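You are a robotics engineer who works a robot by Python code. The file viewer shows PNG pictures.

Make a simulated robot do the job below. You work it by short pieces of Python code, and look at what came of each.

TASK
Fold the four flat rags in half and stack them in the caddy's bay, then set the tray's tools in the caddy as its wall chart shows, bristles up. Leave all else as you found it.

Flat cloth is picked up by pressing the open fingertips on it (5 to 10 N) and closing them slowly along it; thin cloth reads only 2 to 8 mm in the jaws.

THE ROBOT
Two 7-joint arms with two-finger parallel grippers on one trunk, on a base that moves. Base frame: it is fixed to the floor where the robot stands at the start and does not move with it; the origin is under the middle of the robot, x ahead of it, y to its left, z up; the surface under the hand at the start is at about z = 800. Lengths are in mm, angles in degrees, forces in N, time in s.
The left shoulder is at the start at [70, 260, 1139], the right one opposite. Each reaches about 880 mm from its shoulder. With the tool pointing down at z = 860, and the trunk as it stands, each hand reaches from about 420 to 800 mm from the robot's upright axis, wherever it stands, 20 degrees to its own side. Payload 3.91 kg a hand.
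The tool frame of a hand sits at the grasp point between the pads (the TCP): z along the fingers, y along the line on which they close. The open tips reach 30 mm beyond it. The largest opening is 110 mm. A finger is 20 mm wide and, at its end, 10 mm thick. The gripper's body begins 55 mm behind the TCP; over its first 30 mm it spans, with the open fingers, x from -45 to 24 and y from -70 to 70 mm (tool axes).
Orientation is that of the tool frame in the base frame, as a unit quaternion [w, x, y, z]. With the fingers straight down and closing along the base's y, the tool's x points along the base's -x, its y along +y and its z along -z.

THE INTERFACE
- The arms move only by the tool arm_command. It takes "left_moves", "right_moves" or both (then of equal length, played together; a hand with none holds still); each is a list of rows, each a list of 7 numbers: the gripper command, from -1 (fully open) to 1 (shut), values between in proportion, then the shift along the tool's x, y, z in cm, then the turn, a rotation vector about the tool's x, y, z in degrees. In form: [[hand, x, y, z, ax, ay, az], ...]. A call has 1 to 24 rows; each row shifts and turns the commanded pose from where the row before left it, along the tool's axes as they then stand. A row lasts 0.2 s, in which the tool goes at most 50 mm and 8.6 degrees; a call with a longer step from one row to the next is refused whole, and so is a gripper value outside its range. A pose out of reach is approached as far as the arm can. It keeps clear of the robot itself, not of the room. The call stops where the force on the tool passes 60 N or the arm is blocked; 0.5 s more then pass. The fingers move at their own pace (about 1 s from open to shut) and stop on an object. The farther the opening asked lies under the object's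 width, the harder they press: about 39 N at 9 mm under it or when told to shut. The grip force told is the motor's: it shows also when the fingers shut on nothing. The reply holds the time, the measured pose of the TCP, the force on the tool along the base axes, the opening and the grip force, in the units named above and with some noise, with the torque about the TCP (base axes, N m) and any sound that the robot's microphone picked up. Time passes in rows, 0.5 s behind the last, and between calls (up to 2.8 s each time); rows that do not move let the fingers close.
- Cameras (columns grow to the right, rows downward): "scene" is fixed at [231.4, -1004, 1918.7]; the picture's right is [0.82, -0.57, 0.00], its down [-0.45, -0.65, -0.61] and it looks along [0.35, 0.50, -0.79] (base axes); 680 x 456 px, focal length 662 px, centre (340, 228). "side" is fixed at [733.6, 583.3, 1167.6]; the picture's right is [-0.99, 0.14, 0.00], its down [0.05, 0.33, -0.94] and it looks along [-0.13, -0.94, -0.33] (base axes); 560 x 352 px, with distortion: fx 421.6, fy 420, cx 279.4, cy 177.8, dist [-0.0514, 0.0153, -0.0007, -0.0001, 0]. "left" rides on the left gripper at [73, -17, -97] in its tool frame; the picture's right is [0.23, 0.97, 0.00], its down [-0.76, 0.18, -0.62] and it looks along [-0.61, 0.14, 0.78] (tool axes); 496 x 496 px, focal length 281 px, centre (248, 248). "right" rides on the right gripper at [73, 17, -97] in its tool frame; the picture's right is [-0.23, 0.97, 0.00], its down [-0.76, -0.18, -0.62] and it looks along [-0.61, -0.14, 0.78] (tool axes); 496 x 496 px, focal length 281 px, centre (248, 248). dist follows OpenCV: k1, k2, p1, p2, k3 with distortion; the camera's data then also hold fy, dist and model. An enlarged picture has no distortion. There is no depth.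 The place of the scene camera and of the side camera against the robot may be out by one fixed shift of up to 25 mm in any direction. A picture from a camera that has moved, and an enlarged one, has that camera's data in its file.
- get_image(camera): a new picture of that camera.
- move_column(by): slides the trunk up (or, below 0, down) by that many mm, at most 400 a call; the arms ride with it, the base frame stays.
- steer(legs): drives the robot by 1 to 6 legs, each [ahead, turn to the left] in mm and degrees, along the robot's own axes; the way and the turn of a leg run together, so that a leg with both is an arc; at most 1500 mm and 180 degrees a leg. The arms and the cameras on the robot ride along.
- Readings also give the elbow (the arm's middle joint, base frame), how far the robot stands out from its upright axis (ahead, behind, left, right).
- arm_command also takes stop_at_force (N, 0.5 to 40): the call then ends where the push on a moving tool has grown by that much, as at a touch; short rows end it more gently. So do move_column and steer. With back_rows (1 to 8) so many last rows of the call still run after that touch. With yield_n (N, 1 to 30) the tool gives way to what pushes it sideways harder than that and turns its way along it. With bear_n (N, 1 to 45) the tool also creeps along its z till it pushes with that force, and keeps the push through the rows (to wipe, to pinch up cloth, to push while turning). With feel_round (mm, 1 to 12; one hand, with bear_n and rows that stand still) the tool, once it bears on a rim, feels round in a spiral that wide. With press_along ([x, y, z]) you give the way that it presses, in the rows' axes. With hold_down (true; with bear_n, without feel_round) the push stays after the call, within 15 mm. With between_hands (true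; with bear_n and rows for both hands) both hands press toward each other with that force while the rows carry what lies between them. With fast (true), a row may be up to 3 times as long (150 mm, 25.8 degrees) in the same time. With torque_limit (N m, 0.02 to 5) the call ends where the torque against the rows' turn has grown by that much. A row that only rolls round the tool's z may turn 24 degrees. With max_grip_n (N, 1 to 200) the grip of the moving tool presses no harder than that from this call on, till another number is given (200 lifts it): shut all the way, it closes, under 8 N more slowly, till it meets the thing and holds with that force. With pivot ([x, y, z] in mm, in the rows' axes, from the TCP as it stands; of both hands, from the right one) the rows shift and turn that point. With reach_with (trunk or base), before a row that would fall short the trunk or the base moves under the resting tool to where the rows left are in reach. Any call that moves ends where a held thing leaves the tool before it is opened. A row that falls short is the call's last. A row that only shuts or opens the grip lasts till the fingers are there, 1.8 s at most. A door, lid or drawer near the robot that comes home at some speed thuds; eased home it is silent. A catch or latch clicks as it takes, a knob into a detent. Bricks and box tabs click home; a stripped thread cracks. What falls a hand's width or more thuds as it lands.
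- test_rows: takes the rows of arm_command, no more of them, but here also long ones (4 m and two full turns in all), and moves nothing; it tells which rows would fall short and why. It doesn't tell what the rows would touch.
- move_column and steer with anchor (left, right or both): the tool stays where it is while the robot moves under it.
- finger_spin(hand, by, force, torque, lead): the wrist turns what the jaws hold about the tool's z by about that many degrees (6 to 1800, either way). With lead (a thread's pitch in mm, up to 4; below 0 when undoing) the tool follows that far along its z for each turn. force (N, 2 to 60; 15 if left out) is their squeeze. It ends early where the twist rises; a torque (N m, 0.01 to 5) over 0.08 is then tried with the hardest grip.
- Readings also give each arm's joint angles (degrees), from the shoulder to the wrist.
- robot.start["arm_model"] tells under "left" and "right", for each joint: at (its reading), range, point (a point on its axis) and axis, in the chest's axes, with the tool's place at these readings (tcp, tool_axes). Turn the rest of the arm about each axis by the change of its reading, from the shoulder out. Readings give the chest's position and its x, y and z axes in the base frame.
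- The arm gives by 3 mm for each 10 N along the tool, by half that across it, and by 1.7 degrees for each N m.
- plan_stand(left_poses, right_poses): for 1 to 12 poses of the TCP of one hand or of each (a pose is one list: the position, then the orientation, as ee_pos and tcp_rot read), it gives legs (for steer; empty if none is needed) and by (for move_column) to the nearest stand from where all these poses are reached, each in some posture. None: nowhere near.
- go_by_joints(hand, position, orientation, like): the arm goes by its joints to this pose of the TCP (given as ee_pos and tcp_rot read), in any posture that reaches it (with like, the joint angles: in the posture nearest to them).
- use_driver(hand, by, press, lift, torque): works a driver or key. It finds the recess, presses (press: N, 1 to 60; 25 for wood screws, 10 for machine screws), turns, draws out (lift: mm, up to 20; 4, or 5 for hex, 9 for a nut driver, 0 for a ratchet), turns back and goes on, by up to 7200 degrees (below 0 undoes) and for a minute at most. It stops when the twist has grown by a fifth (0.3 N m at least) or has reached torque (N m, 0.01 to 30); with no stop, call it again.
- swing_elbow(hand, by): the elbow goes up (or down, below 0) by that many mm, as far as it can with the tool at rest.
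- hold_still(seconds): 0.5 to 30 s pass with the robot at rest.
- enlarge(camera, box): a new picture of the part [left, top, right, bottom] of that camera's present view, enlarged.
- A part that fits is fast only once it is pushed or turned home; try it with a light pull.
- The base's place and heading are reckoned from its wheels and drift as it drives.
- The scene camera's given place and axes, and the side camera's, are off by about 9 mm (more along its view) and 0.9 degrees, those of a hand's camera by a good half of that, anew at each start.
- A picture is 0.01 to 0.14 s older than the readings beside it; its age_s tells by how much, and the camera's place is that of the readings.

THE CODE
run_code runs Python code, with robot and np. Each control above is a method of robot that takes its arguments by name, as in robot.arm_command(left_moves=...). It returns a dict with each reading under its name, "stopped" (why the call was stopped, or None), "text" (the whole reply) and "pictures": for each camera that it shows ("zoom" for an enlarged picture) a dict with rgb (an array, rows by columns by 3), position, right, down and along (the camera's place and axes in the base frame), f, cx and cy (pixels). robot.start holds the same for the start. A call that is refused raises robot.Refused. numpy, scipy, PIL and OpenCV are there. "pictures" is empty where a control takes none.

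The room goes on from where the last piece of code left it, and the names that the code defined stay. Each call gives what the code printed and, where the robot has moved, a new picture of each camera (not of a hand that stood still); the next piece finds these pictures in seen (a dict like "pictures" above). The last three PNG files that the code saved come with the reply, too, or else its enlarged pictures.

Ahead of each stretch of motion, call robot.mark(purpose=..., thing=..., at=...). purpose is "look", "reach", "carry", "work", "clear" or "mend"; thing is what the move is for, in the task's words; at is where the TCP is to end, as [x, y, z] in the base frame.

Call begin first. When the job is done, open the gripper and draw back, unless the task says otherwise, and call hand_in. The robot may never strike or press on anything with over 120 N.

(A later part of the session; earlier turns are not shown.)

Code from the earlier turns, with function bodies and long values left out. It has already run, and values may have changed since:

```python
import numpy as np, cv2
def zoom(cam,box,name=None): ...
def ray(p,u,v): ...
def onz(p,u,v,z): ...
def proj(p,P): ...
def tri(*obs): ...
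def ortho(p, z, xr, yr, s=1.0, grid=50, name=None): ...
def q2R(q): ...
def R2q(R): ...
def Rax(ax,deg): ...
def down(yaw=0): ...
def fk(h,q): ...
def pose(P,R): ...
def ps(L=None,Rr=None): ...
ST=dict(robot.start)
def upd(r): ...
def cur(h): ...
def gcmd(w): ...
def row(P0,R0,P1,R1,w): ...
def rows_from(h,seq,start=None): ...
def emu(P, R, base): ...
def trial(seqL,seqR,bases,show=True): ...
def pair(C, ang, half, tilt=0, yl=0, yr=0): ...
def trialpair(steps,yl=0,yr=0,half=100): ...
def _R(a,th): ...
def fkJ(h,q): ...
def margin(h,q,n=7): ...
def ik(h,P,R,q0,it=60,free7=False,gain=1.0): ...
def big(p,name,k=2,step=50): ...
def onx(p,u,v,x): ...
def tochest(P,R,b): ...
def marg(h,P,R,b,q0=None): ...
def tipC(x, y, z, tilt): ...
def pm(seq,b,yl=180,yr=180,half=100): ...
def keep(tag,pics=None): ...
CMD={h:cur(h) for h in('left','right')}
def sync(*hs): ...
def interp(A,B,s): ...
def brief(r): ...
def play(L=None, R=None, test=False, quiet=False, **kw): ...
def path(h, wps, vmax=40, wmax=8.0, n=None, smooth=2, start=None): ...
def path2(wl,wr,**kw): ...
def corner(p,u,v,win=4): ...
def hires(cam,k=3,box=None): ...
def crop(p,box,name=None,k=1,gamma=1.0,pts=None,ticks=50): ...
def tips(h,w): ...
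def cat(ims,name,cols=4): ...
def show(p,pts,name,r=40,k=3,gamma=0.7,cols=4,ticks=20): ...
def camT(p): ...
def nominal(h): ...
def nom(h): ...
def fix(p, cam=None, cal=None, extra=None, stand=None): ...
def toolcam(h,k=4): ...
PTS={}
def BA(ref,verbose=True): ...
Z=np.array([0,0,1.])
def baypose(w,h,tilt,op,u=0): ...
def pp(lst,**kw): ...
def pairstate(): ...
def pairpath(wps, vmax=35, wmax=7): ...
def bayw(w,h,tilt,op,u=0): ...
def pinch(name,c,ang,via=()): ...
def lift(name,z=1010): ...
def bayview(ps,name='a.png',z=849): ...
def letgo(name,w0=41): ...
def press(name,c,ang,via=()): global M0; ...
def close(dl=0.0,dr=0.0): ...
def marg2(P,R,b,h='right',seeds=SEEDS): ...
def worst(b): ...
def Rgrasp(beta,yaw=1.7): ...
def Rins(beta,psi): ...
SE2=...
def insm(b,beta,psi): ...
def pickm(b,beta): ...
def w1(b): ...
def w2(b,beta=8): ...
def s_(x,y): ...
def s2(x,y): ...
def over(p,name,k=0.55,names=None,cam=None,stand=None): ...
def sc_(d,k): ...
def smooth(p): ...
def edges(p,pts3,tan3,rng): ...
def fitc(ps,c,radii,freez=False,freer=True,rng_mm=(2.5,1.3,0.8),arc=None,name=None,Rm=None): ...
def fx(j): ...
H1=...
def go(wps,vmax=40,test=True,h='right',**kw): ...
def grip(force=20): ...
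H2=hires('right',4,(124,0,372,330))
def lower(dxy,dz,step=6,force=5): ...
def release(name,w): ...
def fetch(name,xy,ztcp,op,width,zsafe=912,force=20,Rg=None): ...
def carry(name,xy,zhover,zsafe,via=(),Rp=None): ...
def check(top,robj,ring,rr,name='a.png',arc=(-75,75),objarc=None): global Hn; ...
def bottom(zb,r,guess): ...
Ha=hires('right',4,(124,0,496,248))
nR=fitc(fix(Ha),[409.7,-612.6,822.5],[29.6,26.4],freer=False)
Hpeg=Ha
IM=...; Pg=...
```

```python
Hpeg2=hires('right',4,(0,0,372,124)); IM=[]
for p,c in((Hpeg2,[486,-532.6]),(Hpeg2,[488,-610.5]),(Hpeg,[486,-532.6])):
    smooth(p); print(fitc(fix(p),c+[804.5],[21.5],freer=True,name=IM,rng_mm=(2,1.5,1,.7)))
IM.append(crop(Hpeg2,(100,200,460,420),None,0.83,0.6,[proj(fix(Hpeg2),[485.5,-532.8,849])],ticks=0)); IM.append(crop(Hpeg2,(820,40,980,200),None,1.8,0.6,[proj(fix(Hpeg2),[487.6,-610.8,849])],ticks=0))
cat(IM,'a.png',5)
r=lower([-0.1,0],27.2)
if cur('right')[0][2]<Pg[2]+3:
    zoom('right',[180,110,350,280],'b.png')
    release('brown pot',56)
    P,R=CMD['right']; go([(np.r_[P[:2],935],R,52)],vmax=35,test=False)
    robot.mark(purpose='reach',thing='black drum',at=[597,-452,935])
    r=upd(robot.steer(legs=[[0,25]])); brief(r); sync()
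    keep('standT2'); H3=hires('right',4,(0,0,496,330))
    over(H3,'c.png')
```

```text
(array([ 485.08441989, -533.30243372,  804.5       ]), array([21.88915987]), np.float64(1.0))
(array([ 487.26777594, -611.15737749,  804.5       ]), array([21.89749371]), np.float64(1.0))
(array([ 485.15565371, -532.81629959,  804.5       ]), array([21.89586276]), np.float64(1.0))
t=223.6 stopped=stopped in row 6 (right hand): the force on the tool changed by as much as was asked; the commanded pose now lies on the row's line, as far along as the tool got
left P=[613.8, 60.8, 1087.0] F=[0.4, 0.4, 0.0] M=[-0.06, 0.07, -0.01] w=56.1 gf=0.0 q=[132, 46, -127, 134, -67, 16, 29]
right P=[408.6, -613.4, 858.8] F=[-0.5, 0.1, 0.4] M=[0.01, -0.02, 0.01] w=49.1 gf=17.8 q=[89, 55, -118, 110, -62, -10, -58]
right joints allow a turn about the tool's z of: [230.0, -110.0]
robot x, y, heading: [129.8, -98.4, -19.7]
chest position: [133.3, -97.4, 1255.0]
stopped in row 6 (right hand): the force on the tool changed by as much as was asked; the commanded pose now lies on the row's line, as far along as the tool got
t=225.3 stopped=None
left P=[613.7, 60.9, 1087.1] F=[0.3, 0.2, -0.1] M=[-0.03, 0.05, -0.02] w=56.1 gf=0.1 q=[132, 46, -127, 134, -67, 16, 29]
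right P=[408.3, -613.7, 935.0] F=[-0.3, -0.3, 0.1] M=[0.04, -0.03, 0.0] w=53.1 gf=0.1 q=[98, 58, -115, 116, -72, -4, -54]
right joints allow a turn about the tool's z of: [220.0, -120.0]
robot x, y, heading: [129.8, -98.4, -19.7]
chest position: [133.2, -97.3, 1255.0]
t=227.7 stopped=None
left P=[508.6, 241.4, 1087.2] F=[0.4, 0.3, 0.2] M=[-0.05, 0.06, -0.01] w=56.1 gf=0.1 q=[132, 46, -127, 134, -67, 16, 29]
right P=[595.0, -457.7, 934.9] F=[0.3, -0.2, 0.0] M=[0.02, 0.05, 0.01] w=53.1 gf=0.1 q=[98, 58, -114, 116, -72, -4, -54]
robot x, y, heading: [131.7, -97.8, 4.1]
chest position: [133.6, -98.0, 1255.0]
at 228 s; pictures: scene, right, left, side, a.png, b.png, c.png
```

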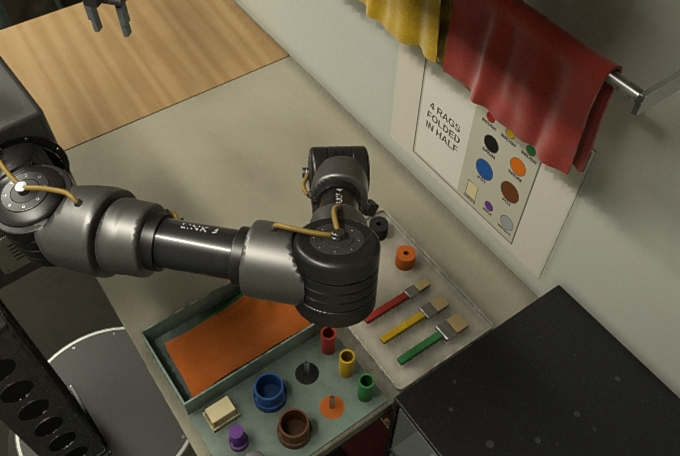

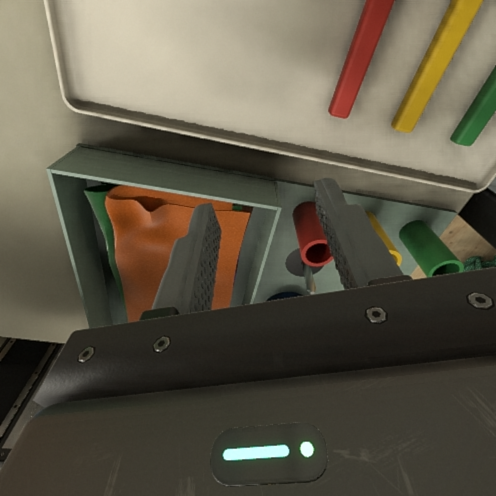

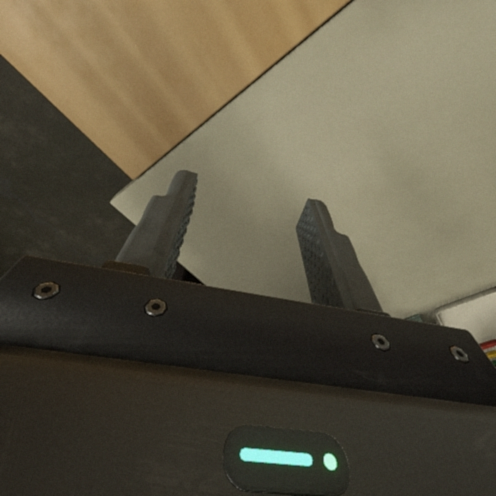

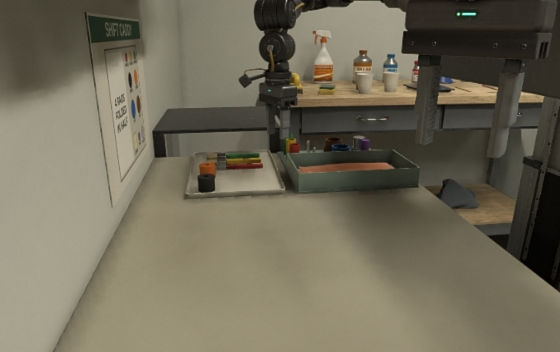

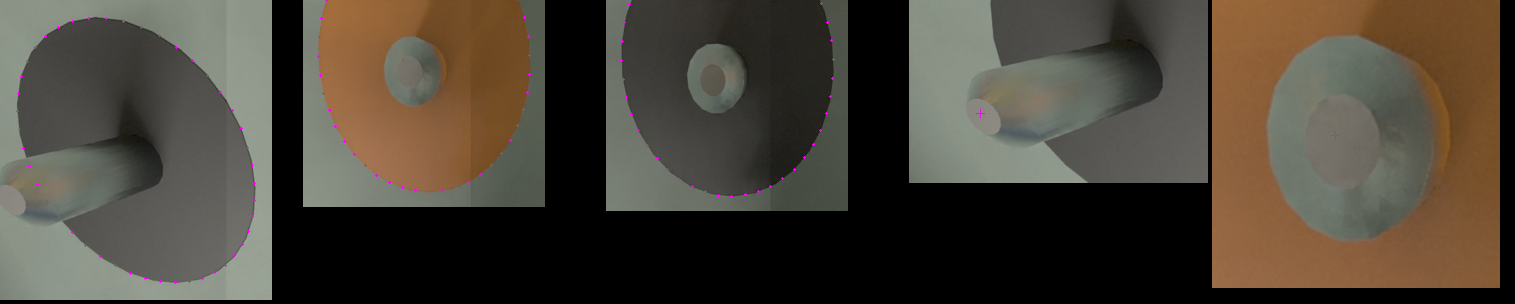

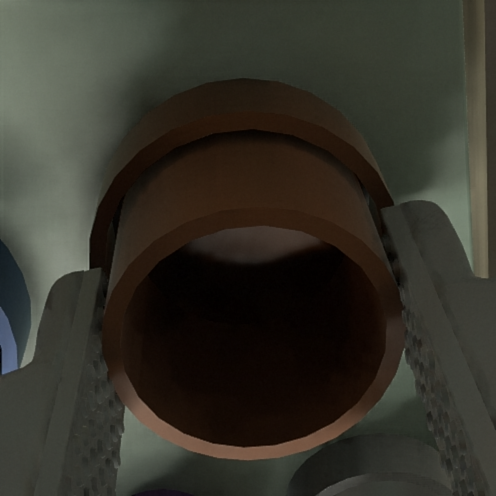

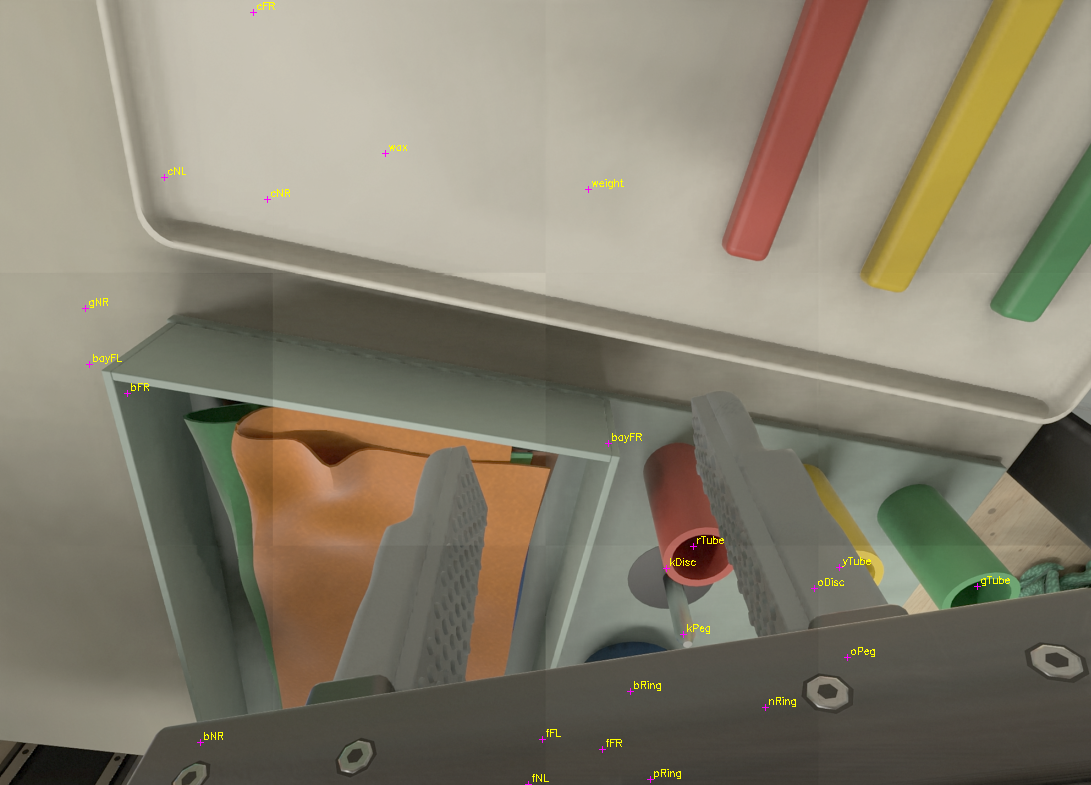

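```python
q=fix(H3); smooth(H3); q=fix(H3)
A_=[onz(q,103/.55,371/.55,849.3)[:2],onz(q,620/.55,458/.55,849.3)[:2],onz(q,688/.55,645/.55,849)[:2]]
B_=[PTS['bayFL'][:2],PTS['bayFR'][:2],np.array([485.3,-533.0])]
IM=[]
for n_,c in(('rTube',[541,-516.5,864.6]),('gTube',[543.5,-628,864.6])):
    o=fitc(q,c,[13.85,10.6],freer=False,name=IM); print(n_,o,PTS[n_])
print(np.round(A_,1),np.round(np.array(A_)-B_,1))
def se2(A,B):
    A=np.array(A);B=np.array(B); a,b=A.mean(0),B.mean(0); H=(B-b).T@(A-a); th=np.arctan2(H[0,1]-H[1,0],H[0,0]+H[1,1]); R=np.array([[np.cos(th),-np.sin(th)],[np.sin(th),np.cos(th)]])
    return (lambda p: R@(np.array(p)[:2]-b)+a),np.degrees(th)
T2,th2=se2(A_,B_); print(th2,{n:np.round(T2(PTS[n]),1).tolist() for n in('kDrum','oDrum','rTube','yTube','gTube','cab')})
cat(IM,'a.png')
a=ortho(fx(4),816,(600,840),(-700,-470),4,grid=10,name='b.png')
z=zoom('side',[200,143,275,178]); crop(z,(0,0,560,352),'c.png',2,0.7,ticks=0);
```

```text
rTube (array([ 540.84344124, -517.46742216,  864.6       ]), array([13.85, 10.6 ]), np.float64(0.9)) [ 545.3415108  -512.65012959  864.56200154]
gTube (array([ 542.80561474, -629.57349735,  864.6       ]), array([13.85, 10.6 ]), np.float64(0.98)) [ 548.43381175 -624.26859632  864.53132645]
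[[ 563.9 -311.8]
 [ 566.6 -481. ]
 [ 480.3 -537.2]] [[-1.7 -3.5]
 [-4.5 -5.5]
 [-5.  -4.2]]
-0.7825164183105237 {'kDrum': [775.6, -355.6], 'oDrum': [776.2, -445.3], 'rTube': [540.6, -517.1], 'yTube': [541.5, -572.6], 'gTube': [542.2, -628.7], 'cab': [560.1, -683.9]}
at 228 s; pictures: a.png, b.png, c.png
```

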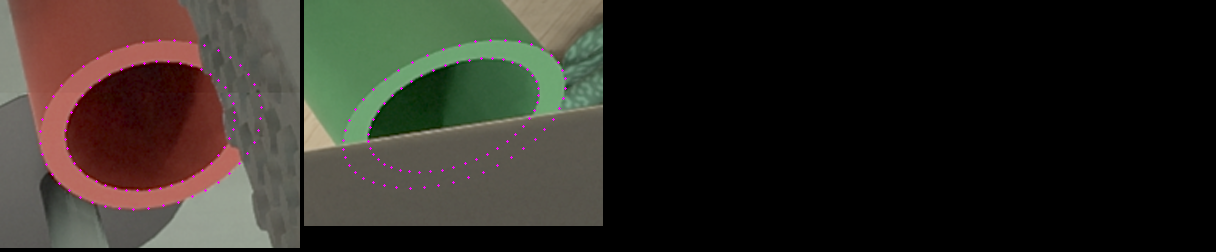

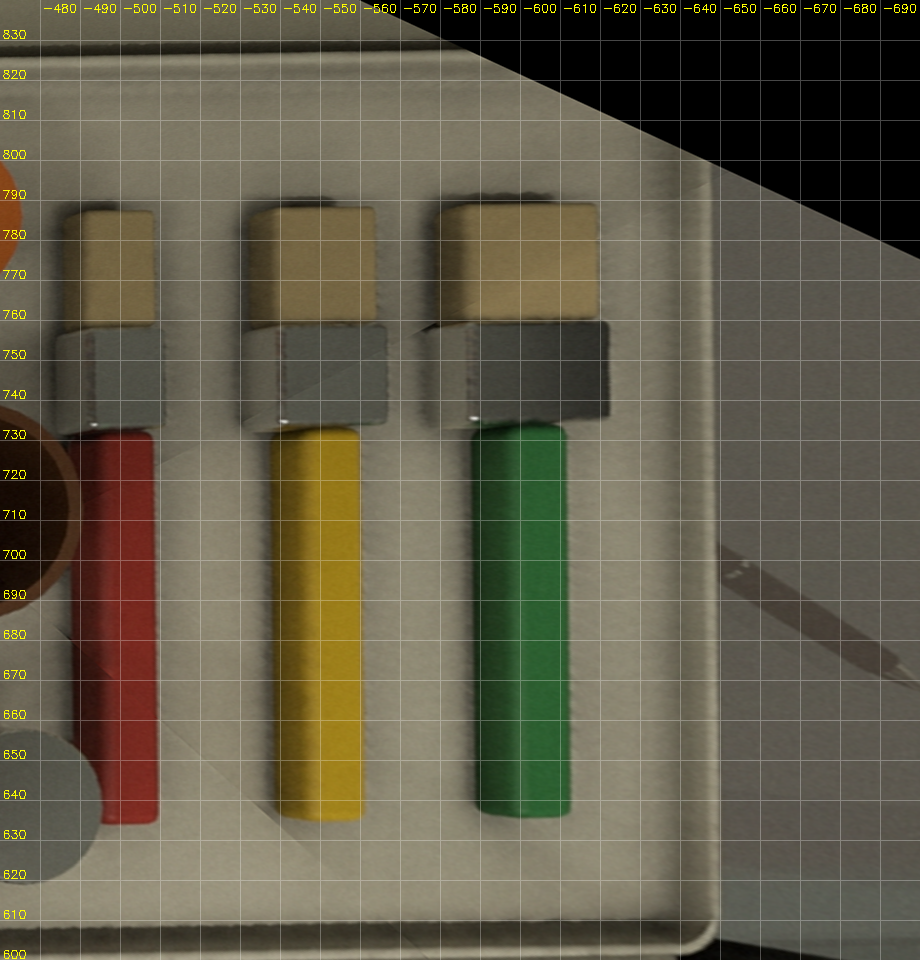

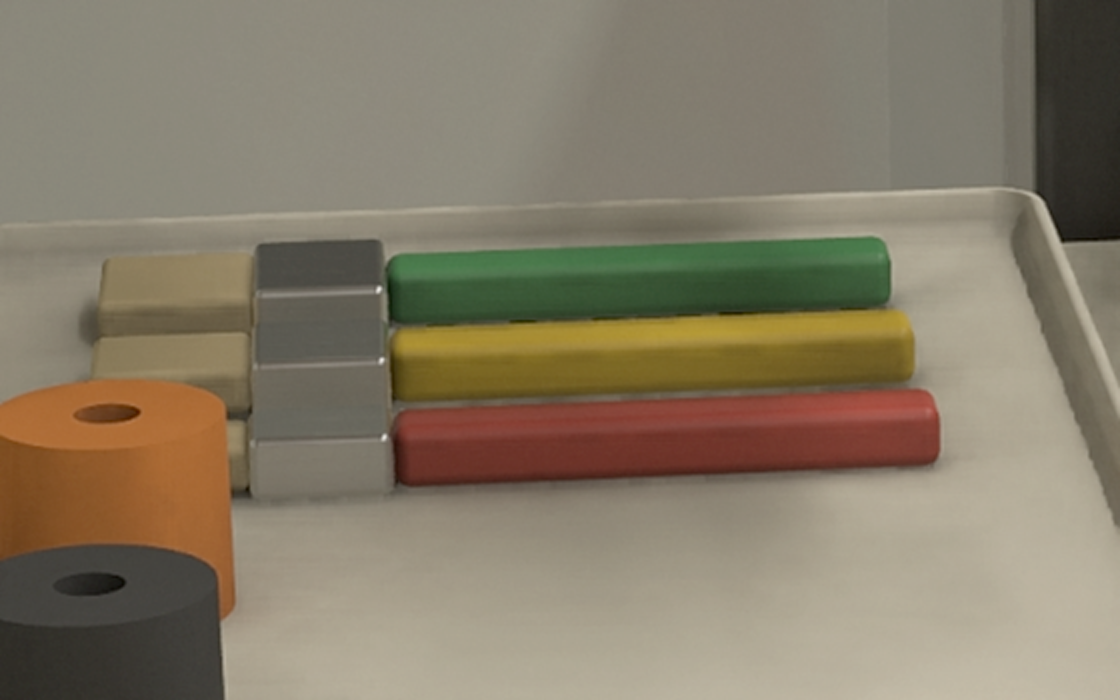

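```python
Rg=down(180.6); xy=np.array([775.8,-355.7])
s=path('right',[(np.r_[xy-[30,15],905],Rg,52),(np.r_[xy,880],Rg,52),(np.r_[xy,846],Rg,52)],vmax=36)
t=play(None,s,test=True)
if 'every row' in t['text']:
    robot.mark(purpose='reach',thing='black drum',at=[775.8,-355.7,846])
    r=play(None,s,quiet=True); r=grip(20); Pg=cur('right')[0]
    assert abs(r['right_grip_width']-40)<3
    H4=hires('right',4,(124,0,496,330)); IM=[]
    print(fitc(fix(H4),[776.4,-445.5,837.8],[19.85,5.6],freer=False,name=IM))
    r=carry('black drum',(480.3,-537.3),899,922)
    d=check(Pg[2]-837.8,[19.85,5.6],[480.3,-537.3,804.5],[21.9],arc=(-80,80))
    o,IM=bottom(cur('right')[0][2]-(Pg[2]-803),19.85,cur('right')[0]); cat(IM,'b.png')
```

```text
TEST 9 every row is in reach
t=231.4 stopped=None
left P=[508.5, 242.0, 1087.0] F=[0.2, 0.2, 0.0] M=[-0.03, 0.03, -0.01] w=56.1 gf=0.0 q=[132, 46, -127, 134, -67, 16, 29]
right P=[776.2, -355.2, 846.3] F=[-0.2, -0.1, 0.2] M=[0.01, 0.01, 0.01] w=37.4 gf=18.2 q=[84, 24, -113, 60, -65, 8, -49]
left_mean force: [0.49, 0.24, -0.1]
right_mean force: [-0.21, -0.07, 0.13]
right joints allow a turn about the tool's z of: [230.0, -140.0]
robot x, y, heading: [131.7, -97.8, 4.1]
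chest position: [133.6, -97.2, 1255.1]
(array([ 777.01195687, -444.08429757,  837.8       ]), array([19.85,  5.6 ]), np.float64(0.96))
TEST 13 every row is in reach
t=234.5 stopped=None
left P=[508.8, 241.8, 1087.1] F=[0.4, -0.1, -0.1] M=[0.0, 0.06, -0.02] w=56.1 gf=0.1 q=[132, 46, -127, 134, -67, 16, 29]
right P=[480.2, -537.1, 898.5] F=[0.2, -0.2, -0.4] M=[0.02, 0.02, 0.01] w=37.0 gf=16.4 q=[90, 80, -113, 128, -71, -14, -40]
right joints allow a turn about the tool's z of: [210.0, -130.0]
robot x, y, heading: [131.7, -97.8, 4.1]
chest position: [133.9, -97.6, 1255.2]
object [ 480.47 -536.9   890.  ] 0.76 holder [ 480.72 -536.31  804.5 ] 1.0 shift [0.25 0.59] tcp [ 480.2 -537.1  898.5] tilt [-0.12  0.23]
bottom [ 480.72 -537.87  855.2 ] 0.93
at 234 s; pictures: scene, right, side, a.png, b.png
```

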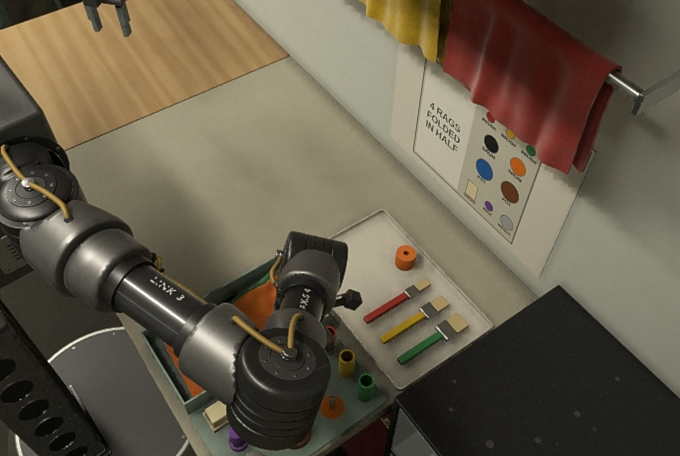

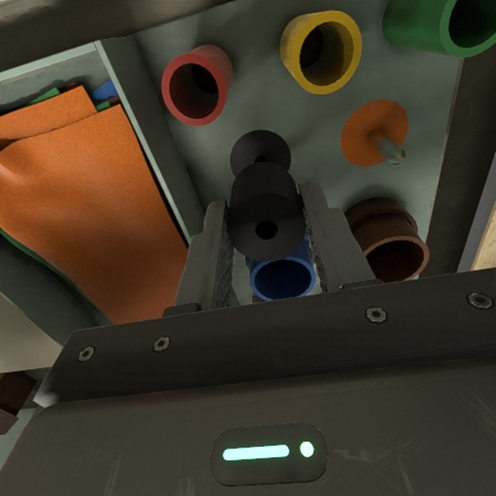

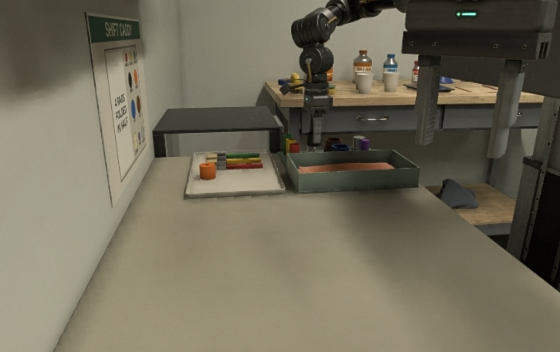

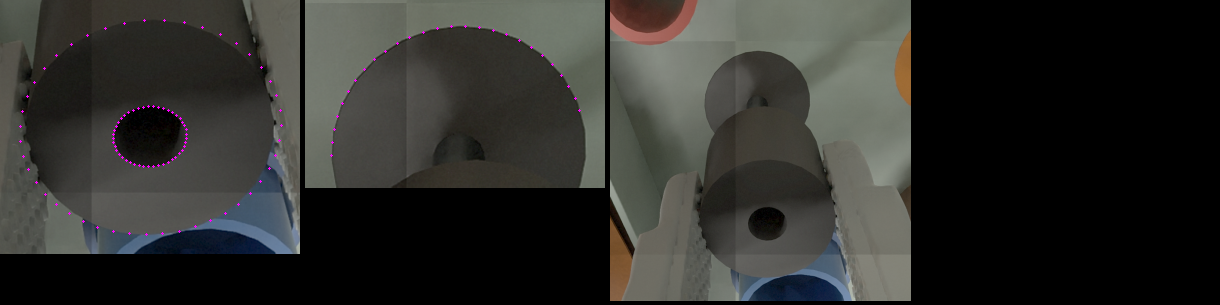

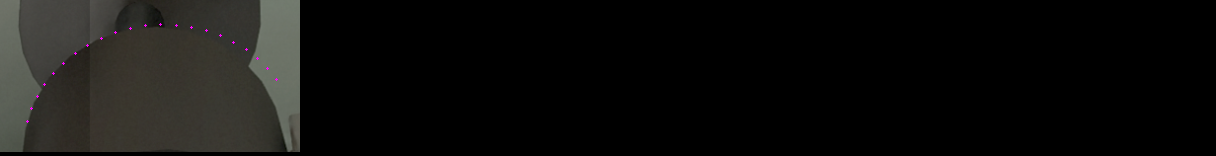

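```python
Ht=hires('right',4,(124,0,496,248)); q=fix(Ht); IM=[]
TUBE={}
for n_,c in(('red',[540.8,-517.2]),('yellow',[541.6,-572.8]),('green',[542.5,-628.8])):
    o=fitc(q,c+[864.6],[13.85,10.6],freer=False,name=IM); TUBE[n_]=o[0]; print(n_,o)
oP=fitc(q,[481.4,-614.8,804.5],[21.9],freer=False,name=IM); print(oP); cat(IM,'c.png')
r=lower([0.25,0.6],52.3)
if cur('right')[0][2]<Pg[2]+3:
    release('black drum',47)
    Pg=fetch('orange drum',(776.8,-444.5),846,52,39,zsafe=914,force=20,Rg=down(180.6))
    H5=hires('right',4,(248,0,496,330))
    r=carry('orange drum',oP[0][:2],899,924)
    d=check(Pg[2]-837.8,[19.85,5.6],oP[0],[21.9],arc=(-80,80))
    o,IM=bottom(cur('right')[0][2]-(Pg[2]-803),19.85,cur('right')[0]); cat(IM,'b.png')
```

```text
red (array([ 540.37326384, -517.22958393,  864.6       ]), array([13.85, 10.6 ]), np.float64(1.0))
yellow (array([ 541.37942736, -573.15867839,  864.6       ]), array([13.85, 10.6 ]), np.float64(0.99))
green (array([ 542.33901394, -629.11984365,  864.6       ]), array([13.85, 10.6 ]), np.float64(0.98))
(array([ 482.11437563, -614.3571788 ,  804.5       ]), array([21.9]), np.float64(1.0))
t=237.6 stopped=stopped in row 10 (right hand): the force on the tool changed by as much as was asked; the commanded pose now lies on the row's line, as far along as the tool got
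left P=[508.4, 241.9, 1087.1] F=[0.6, 0.5, -0.1] M=[-0.08, 0.09, -0.02] w=56.1 gf=0.0 q=[132, 46, -127, 134, -67, 16, 29]
right P=[480.9, -536.6, 848.1] F=[-0.2, -0.2, 0.4] M=[0.05, 0.0, 0.01] w=39.1 gf=21.5 q=[84, 76, -119, 122, -61, -19, -45]
right joints allow a turn about the tool's z of: [210.0, -120.0]
robot x, y, heading: [131.7, -97.8, 4.1]
chest position: [133.4, -97.4, 1254.8]
stopped in row 10 (right hand): the force on the tool changed by as much as was asked; the commanded pose now lies on the row's line, as far along as the tool got
TEST 14 every row is in reach
t=242.9 stopped=None
left P=[508.5, 242.0, 1087.1] F=[0.4, 0.5, 0.1] M=[-0.08, 0.06, -0.01] w=56.1 gf=0.1 q=[132, 46, -127, 134, -67, 16, 29]
right P=[776.3, -444.4, 846.0] F=[-0.2, -0.3, -0.1] M=[0.01, 0.07, 0.0] w=37.2 gf=17.4 q=[83, 32, -112, 56, -65, 9, -59]
left_mean force: [0.5, 0.32, 0.01]
right_mean force: [0.18, -0.21, -0.07]
right joints allow a turn about the tool's z of: [250.0, -130.0]
robot x, y, heading: [131.7, -97.8, 4.1]
chest position: [133.6, -97.3, 1256.2]
TEST 13 every row is in reach
t=245.9 stopped=None
left P=[508.8, 241.6, 1087.1] F=[0.4, 0.4, -0.2] M=[-0.06, 0.06, -0.01] w=56.1 gf=0.0 q=[132, 46, -127, 134, -67, 16, 29]
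right P=[481.8, -615.0, 898.3] F=[-0.2, -0.1, -0.2] M=[0.0, -0.02, 0.01] w=37.0 gf=17.0 q=[92, 88, -114, 117, -71, -10, -59]
right joints allow a turn about the tool's z of: [230.0, -110.0]
robot x, y, heading: [131.7, -97.8, 4.1]
chest position: [133.9, -97.7, 1256.3]
object [ 482.57 -614.89  890.1 ] 0.81 holder [ 482.14 -614.28  804.5 ] 1.0 shift [-0.43  0.61] tcp [ 481.8 -615.   898.3] tilt [ 0.   -0.11]
bottom [ 482.5  -614.51  855.3 ] 0.71
at 246 s; pictures: scene, right, side, c.png, a.png, b.png
```

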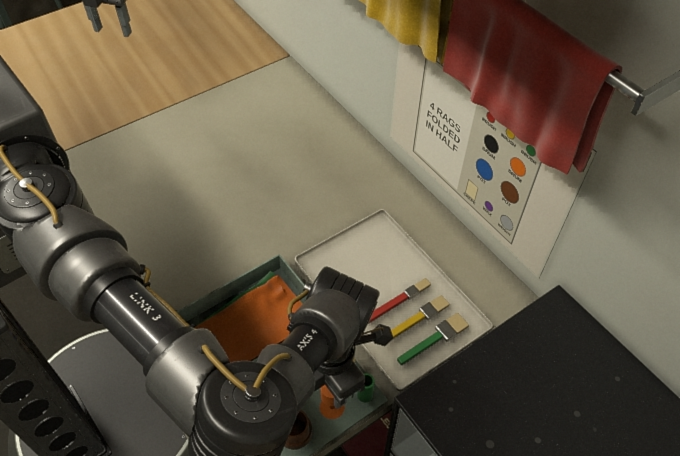

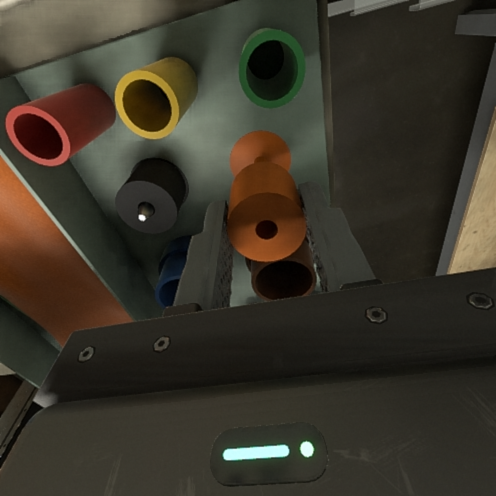

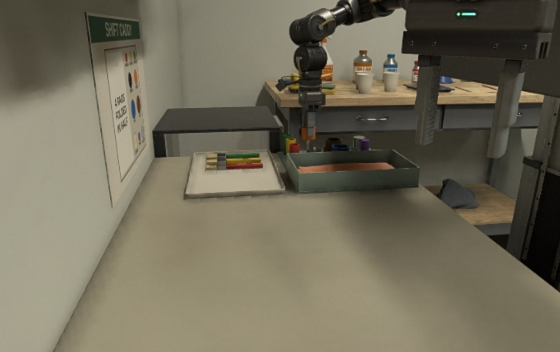

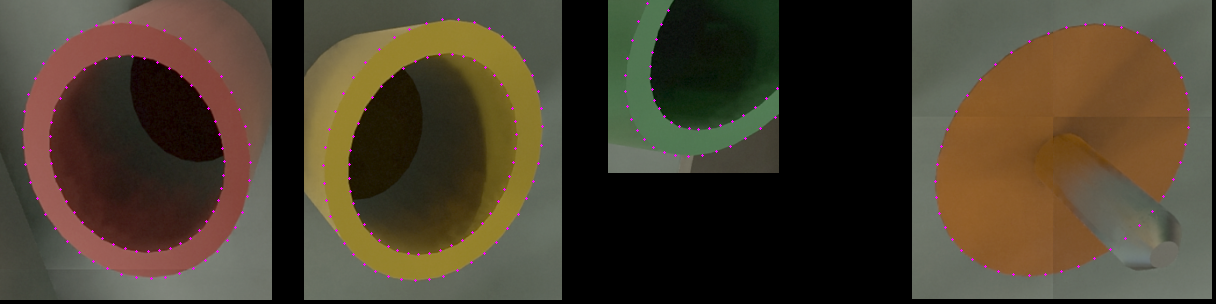

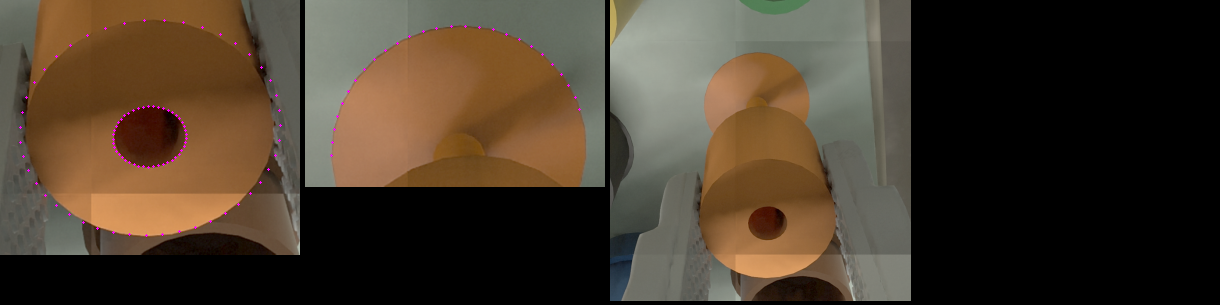

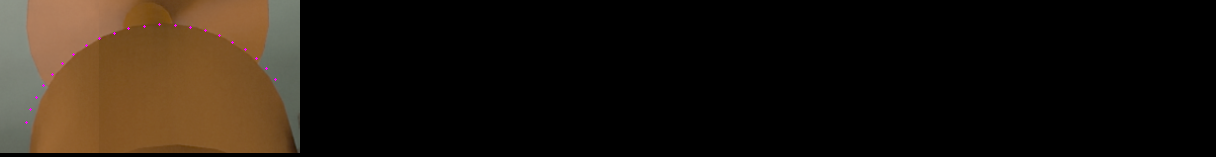

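```python
Ht2=hires('right',4,(0,0,372,248)); q=fix(Ht2)
for n_ in TUBE:
    o=fitc(q,TUBE[n_],[13.85,10.6],freer=False); print(n_,o); TUBE[n_]=(TUBE[n_]+o[0])/2
r=lower([-0.4,0.6],52.3)
a=ortho(fix(H5),814.5,(610,800),(-650,-480),3.5,grid=10); b_=ortho(fix(H3),814.5,(610,800),(-650,-480),3.5,grid=10)
cat([(255*(x/255.)**.7).astype(np.uint8) for x in(a,b_)],'a.png',2)
zoom('right',[180,110,350,280],'b.png');
```

```text
red (array([ 540.38109682, -517.38237264,  864.6       ]), array([13.85, 10.6 ]), np.float64(0.99))
yellow (array([ 541.37190981, -573.238518  ,  864.6       ]), array([13.85, 10.6 ]), np.float64(0.99))
green (array([ 542.38660204, -629.17432272,  864.6       ]), array([13.85, 10.6 ]), np.float64(0.99))
t=249.0 stopped=stopped in row 10 (right hand): the force on the tool changed by as much as was asked; the commanded pose now lies on the row's line, as far along as the tool got
left P=[508.4, 241.9, 1087.1] F=[0.5, 0.5, -0.1] M=[-0.07, 0.08, -0.01] w=56.1 gf=0.1 q=[132, 46, -127, 134, -67, 16, 29]
right P=[481.0, -614.2, 847.8] F=[-0.2, -0.3, 0.4] M=[0.04, 0.01, 0.01] w=39.1 gf=20.9 q=[84, 84, -117, 112, -59, -12, -62]
right joints allow a turn about the tool's z of: [230.0, -110.0]
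robot x, y, heading: [131.7, -97.8, 4.1]
chest position: [133.5, -97.4, 1256.3]
stopped in row 10 (right hand): the force on the tool changed by as much as was asked; the commanded pose now lies on the row's line, as far along as the tool got
at 249 s; pictures: scene, right, side, a.png, b.png
```

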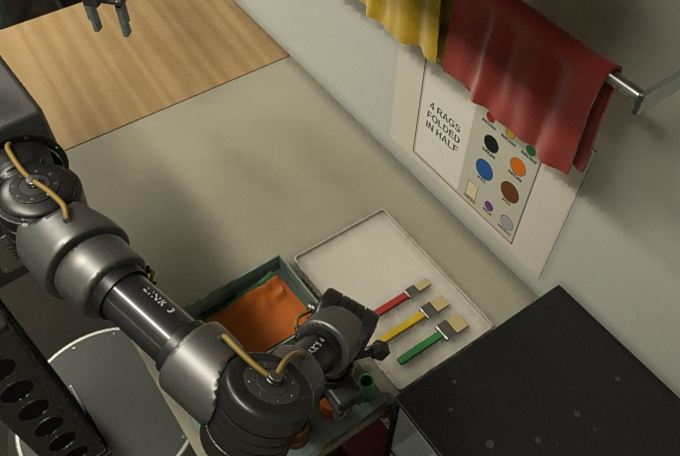

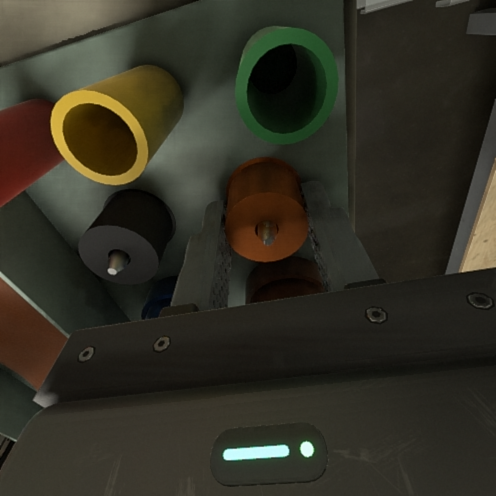

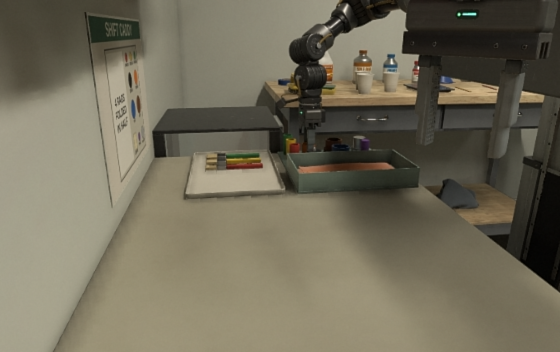

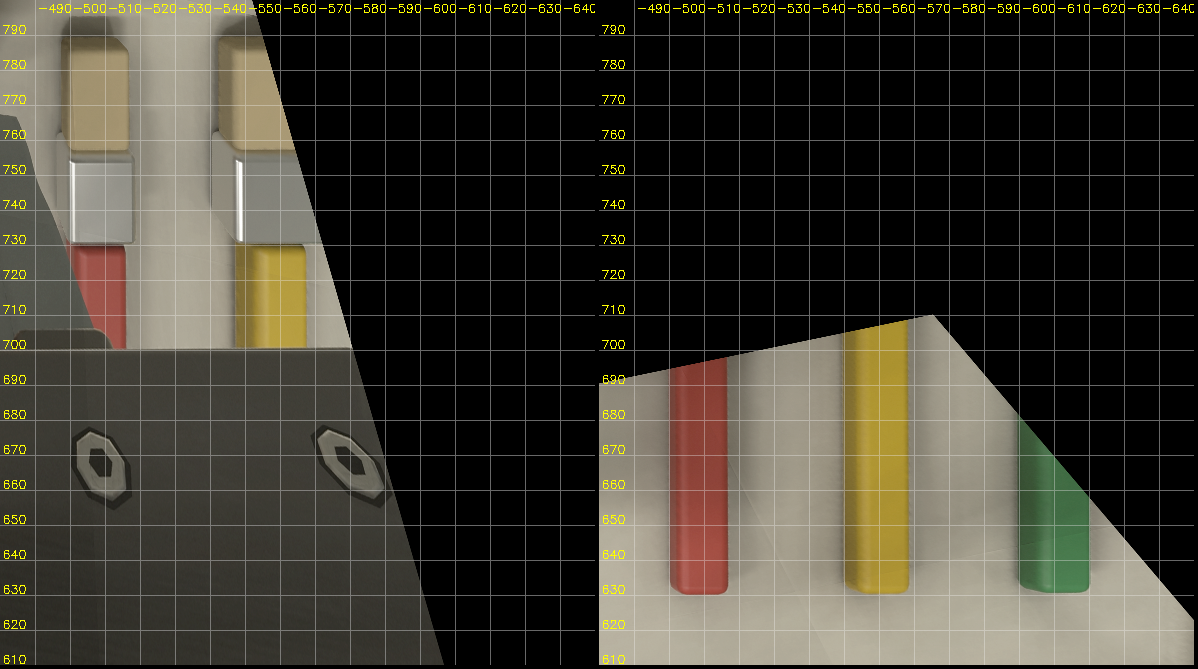

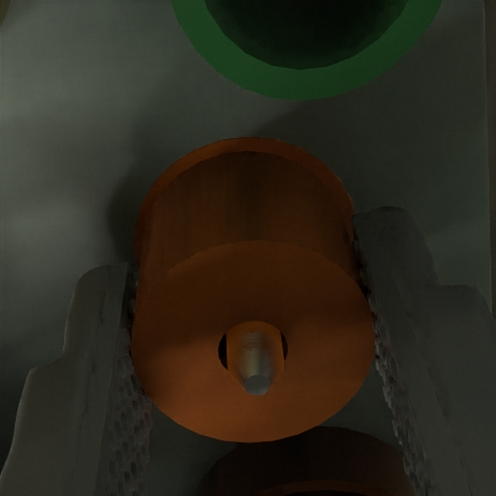

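```python
BETA=8; DG=26.5
BR={'red':(743,-509.3,18),'yellow':(743,-561,26),'green':(743.3,-612.7,34)}
def Rb(s,psi): return Rax([0,0,1],0.2+psi*s)@Rax([0,1,0],BETA-90*s)@down(180)
def bp(G,s,psi,w): R=Rb(s,psi); return (np.array(G,float)-R[:,2]*DG,R,w)
def bcarry(n,psi):
    x,y,_=BR[n]; tx,ty=TUBE[n][:2]
    return [bp((x,y,848),0,psi,0),bp((720,y-4,930),0.3,psi,0),bp((650,(y+ty)/2-8,1008),0.68,psi,0),bp((570,ty-6,1022),0.96,psi,0),bp((tx,ty,1008),1,psi,0),bp((tx,ty,988),1,psi,0)]
def simq(seq,q0):
    q=np.array(q0,float); b=(133.6,-97.4,4.1,ST['chest position'][2]-1138.7); out=[]
    for P,R,w in seq:
        p,r=tochest(P,R,b); q,e,pts=ik('right',p,r,q,it=14,gain=0.35); W=(Rax([0,0,1],b[2])@pts.T).T+[b[0],b[1],1138.7+b[3]]
        out.append((margin('right',q),e,q.copy(),W))
    return out
for n in BR:
    for psi in(25,35,45):
        x,y,_=BR[n]; st=bp((x,y,809),0,psi,0); q0=marg2(st[0],st[1],(133.6,-97.4,4.1,117))[1]
        seq=path('right',bcarry(n,psi)+[bp((*TUBE[n][:2],917),1,psi,0)],start=st); o=simq(seq,q0)
        print(n,psi,len(seq),'min margin',round(min(v[0] for v in o)),'err',round(max(v[1] for v in o),1),'q',np.round(o[-1][2]),'elbow',np.round(o[-1][3][3]),'j5',np.round(o[-1][3][4]),'j6',np.round(o[-1][3][5]))
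```

```text
red 25 17 min margin 3 err 0.0 q [  45.   80. -136.  113.   76.    8. -121.] elbow [ 292. -717. 1181.] j5 [ 274. -632.  964.] j6 [ 346. -609.  947.]
red 35 17 min margin 5 err 0.0 q [  51.   83. -137.  107.   69.   19. -116.] elbow [ 287. -720. 1195.] j5 [ 294. -663.  968.] j6 [ 365. -641.  947.]
red 45 18 min margin 12 err 0.0 q [  50.   84. -131.  101.   62.   31. -112.] elbow [ 284. -722. 1200.] j5 [ 318. -689.  971.] j6 [ 389. -669.  947.]
yellow 25 17 min margin 0 err 3.5 q [  48.   83. -139.  103.   78.   12. -110.] elbow [ 283. -721. 1194.] j5 [ 273. -682.  963.] j6 [ 347. -664.  947.]
yellow 35 17 min margin 0 err 0.0 q [  52.   83. -141.   95.   75.   23. -104.] elbow [ 285. -721. 1198.] j5 [ 292. -712.  964.] j6 [ 366. -697.  947.]
yellow 45 18 min margin 4 err 0.0 q [  52.   82. -138.   87.   74.   34.  -98.] elbow [ 292. -719. 1194.] j5 [ 315. -739.  962.] j6 [ 390. -725.  947.]
green 25 17 min margin 0 err 37.1 q [  48.   83. -141.   90.   83.   15.  -97.] elbow [ 283. -721. 1193.] j5 [ 273. -734.  960.] j6 [ 348. -720.  947.]
green 35 17 min margin 0 err 36.3 q [  46.   81. -137.   80.   84.   25.  -89.] elbow [ 288. -719. 1186.] j5 [ 291. -766.  956.] j6 [ 367. -753.  947.]
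green 45 18 min margin 0 err 85.9 q [  32.   79. -119.   68.   84.   38.  -80.] elbow [ 287. -715. 1167.] j5 [ 314. -793.  948.] j6 [ 391. -782.  945.]
at 249 s; pictures: none, as the robot has not moved
```

```python
bnow=(133.6,-97.4,4.1,117)
for n in('red','green'):
    for psi in(0,15,30,45,60):
        P,R,_=bp((*TUBE[n][:2],950),1,psi,0); p,r=tochest(P,R,bnow); sols=[]
        for s in SE2+[[50,84,-131,101,62,31,-112],[90,40,-170,100,30,60,-140]]:
            q,e,pts=ik('right',p,r,s,it=60,gain=0.5)
            if e<1 and not any(np.abs(q-x).max()<15 for x in sols): sols.append(q)
        print(n,psi,[(int(margin('right',q)),np.round(q).astype(int).tolist()) for q in sols])
x,y,_=BR['green']; st=bp((x,y,809),0,25,0); q0=marg2(st[0],st[1],bnow)[1]
for v in simq(path('right',bcarry('green',25),start=st),q0): print(np.round(v[2]),round(v[1],1))
for n in BR:
    x,y,_=BR[n]
    for psi in(10,25,40):
        seq=[(CMD['right'][0]+Z*70,CMD['right'][1],40),bp((x,y,880),0,psi,40),bp((x,y,809),0,psi,40)]+bcarry(n,psi)+[bp((*TUBE[n][:2],917),1,psi,0)]
        print(n,psi,robot.test_rows(right_moves=rows_from('right',seq,CMD['right']))['text'][:260])
```

```text
red 0 [(1, [-9, 74, -75, 133, 83, -11, -148]), (11, [-43, 64, -27, 133, 60, -12, -148])]
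red 15 [(8, [14, 84, -101, 125, 75, 0, -131]), (5, [32, 83, -122, 125, 78, 0, -131]), (18, [-39, 81, -40, 125, 65, 1, -132])]
red 30 [(21, [10, 89, -92, 116, 63, 15, -121]), (20, [37, 89, -119, 116, 63, 15, -121]), (22, [-29, 89, -51, 116, 61, 15, -121])]
red 45 [(31, [32, 90, -105, 107, 53, 32, -114]), (14, [59, 90, -132, 107, 52, 32, -114]), (0, [138, 132, -146, 108, -35, 35, -141]), (30, [-20, 90, -54, 107, 53, 32, -114])]
red 60 [(40, [38, 89, -104, 97, 44, 49, -112]), (43, [-13, 89, -51, 98, 41, 50, -113])]
green 0 [(0, [131, 146, -146, 119, -4, 1, -134]), (7, [-48, 85, -35, 116, 77, -7, -119])]
green 15 [(2, [127, 137, -144, 110, -8, 20, -130]), (7, [23, 90, -110, 106, 76, 8, -107]), (7, [-40, 90, -48, 106, 77, 8, -107])]
green 30 [(11, [41, 90, -124, 94, 73, 25, -98]), (5, [130, 131, -141, 99, -22, 37, -134]), (11, [25, 90, -108, 94, 73, 25, -98]), (11, [-35, 90, -48, 94, 73, 25, -97])]
green 45 [(0, [134, 121, -146, 87, -33, 54, -142]), (9, [22, 87, -100, 79, 74, 43, -87]), (5, [44, 86, -125, 78, 78, 41, -85]), (17, [-35, 86, -37, 81, 66, 46, -91])]
green 60 [(17, [-7, 80, -52, 66, 66, 70, -80]), (36, [-27, 80, -26, 71, 47, 72, -95])]
[  82.   32. -138.   28.  -64.   41.  -80.] 0.0
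[  86.   41. -118.   41.  -71.   21.  -84.] 0.0
[  90.   53. -111.   62.  -68.   10.  -78.] 0.0
[  93.   62. -110.   76.  -63.    3.  -76.] 0.0
[  95.   69. -109.   86.  -59.   -2.  -76.] 0.0
[  95.   77. -107.   95.  -53.   -5.  -78.] 0.0
[  93.   84. -104.  102.  -47.   -6.  -82.] 0.0
[  91.   91. -103.  107.  -38.   -6.  -87.] 0.0
[  88.   97. -103.  110.  -28.   -4.  -93.] 0.0
[  86.  103. -105.  113.  -17.    0.  -98.] 0.0
[  83.  107. -111.  113.   -3.    6. -103.] 0.0
[  82.  109. -118.  113.   11.   13. -106.] 0.0
[  82.  110. -127.  111.   25.   21. -108.] 0.0
[  84.  110. -138.  109.   37.   26. -109.] 0.0
[  86.  108. -145.  107.   42.   27. -109.] 0.0
red 10 every row is in reach
red 25 every row is in reach
red 40 every row is in reach
yellow 10 every row is in reach
yellow 25 every row is in reach
yellow 40 every row is in reach
green 10 every row is in reach
green 25 every row is in reach
green 40 every row is in reach
at 249 s; pictures: scene, side
```

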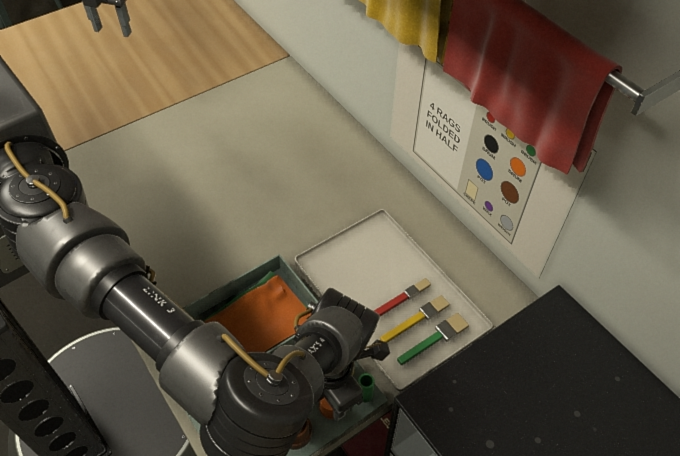

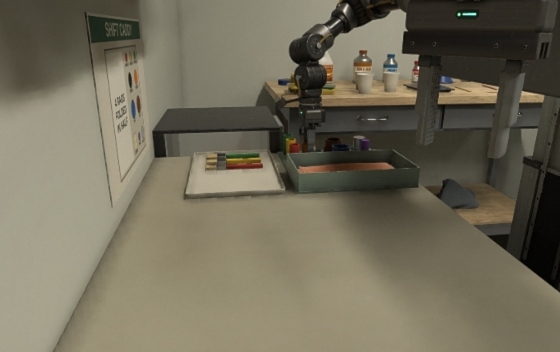

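```python
release('orange drum',47)
P,R=CMD['right']; x,y,wd=BR['red']; op=wd+14
wps=[(np.r_[P[:2],900],R,47),(np.r_[P[:2]+[25,10],920],R,47),bp((x-30,y-10,885),0,0,op),bp((x,y,850),0,0,op),bp((x,y,818),0,0,op)]
s=path('right',wps,vmax=38)+[bp((x,y,813),0,0,op),bp((x,y,809.7),0,0,op)]
t=play(None,s,test=True)
if 'every row' in t['text']:
    robot.mark(purpose='reach',thing='red brush',at=[float(v) for v in s[-1][0]])
    r=play(None,s)
    if not r['stopped'] and abs(r['right_contact_force'][2])<6:
        r=grip(30)
    zoom('right',[170,100,360,290],'a.png'); zoom('side',[195,130,275,180],'b.png')
```

```text
TEST 14 every row is in reach
t=252.8 stopped=None
left P=[508.8, 242.1, 1087.0] F=[0.6, 0.1, -0.1] M=[-0.03, 0.08, -0.01] w=56.1 gf=0.1 q=[132, 46, -127, 134, -67, 16, 29]
right P=[747.1, -507.9, 835.3] F=[-0.7, -0.7, 1.0] M=[0.01, 0.0, -0.01] w=31.7 gf=0.0 q=[84, 32, -123, 48, -66, 23, -66]
right joints allow a turn about the tool's z of: [260.0, -120.0]
robot x, y, heading: [131.7, -97.8, 4.1]
chest position: [133.9, -97.2, 1255.1]
t=254.0 stopped=None
left P=[508.5, 241.9, 1087.1] F=[0.7, 0.0, -0.3] M=[-0.01, 0.1, -0.01] w=56.1 gf=0.2 q=[132, 46, -127, 134, -67, 16, 29]
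right P=[746.9, -508.4, 835.9] F=[-0.2, -0.4, 0.7] M=[0.08, -0.01, 0.0] w=18.9 gf=26.9 q=[84, 32, -123, 48, -66, 23, -66]
left_mean force: [0.58, 0.22, -0.1]
right_mean force: [-0.12, -0.53, 0.36]
right joints allow a turn about the tool's z of: [260.0, -120.0]
robot x, y, heading: [131.7, -97.8, 4.1]
chest position: [133.6, -97.4, 1255.1]
at 254 s; pictures: scene, right, side, a.png, b.png
```

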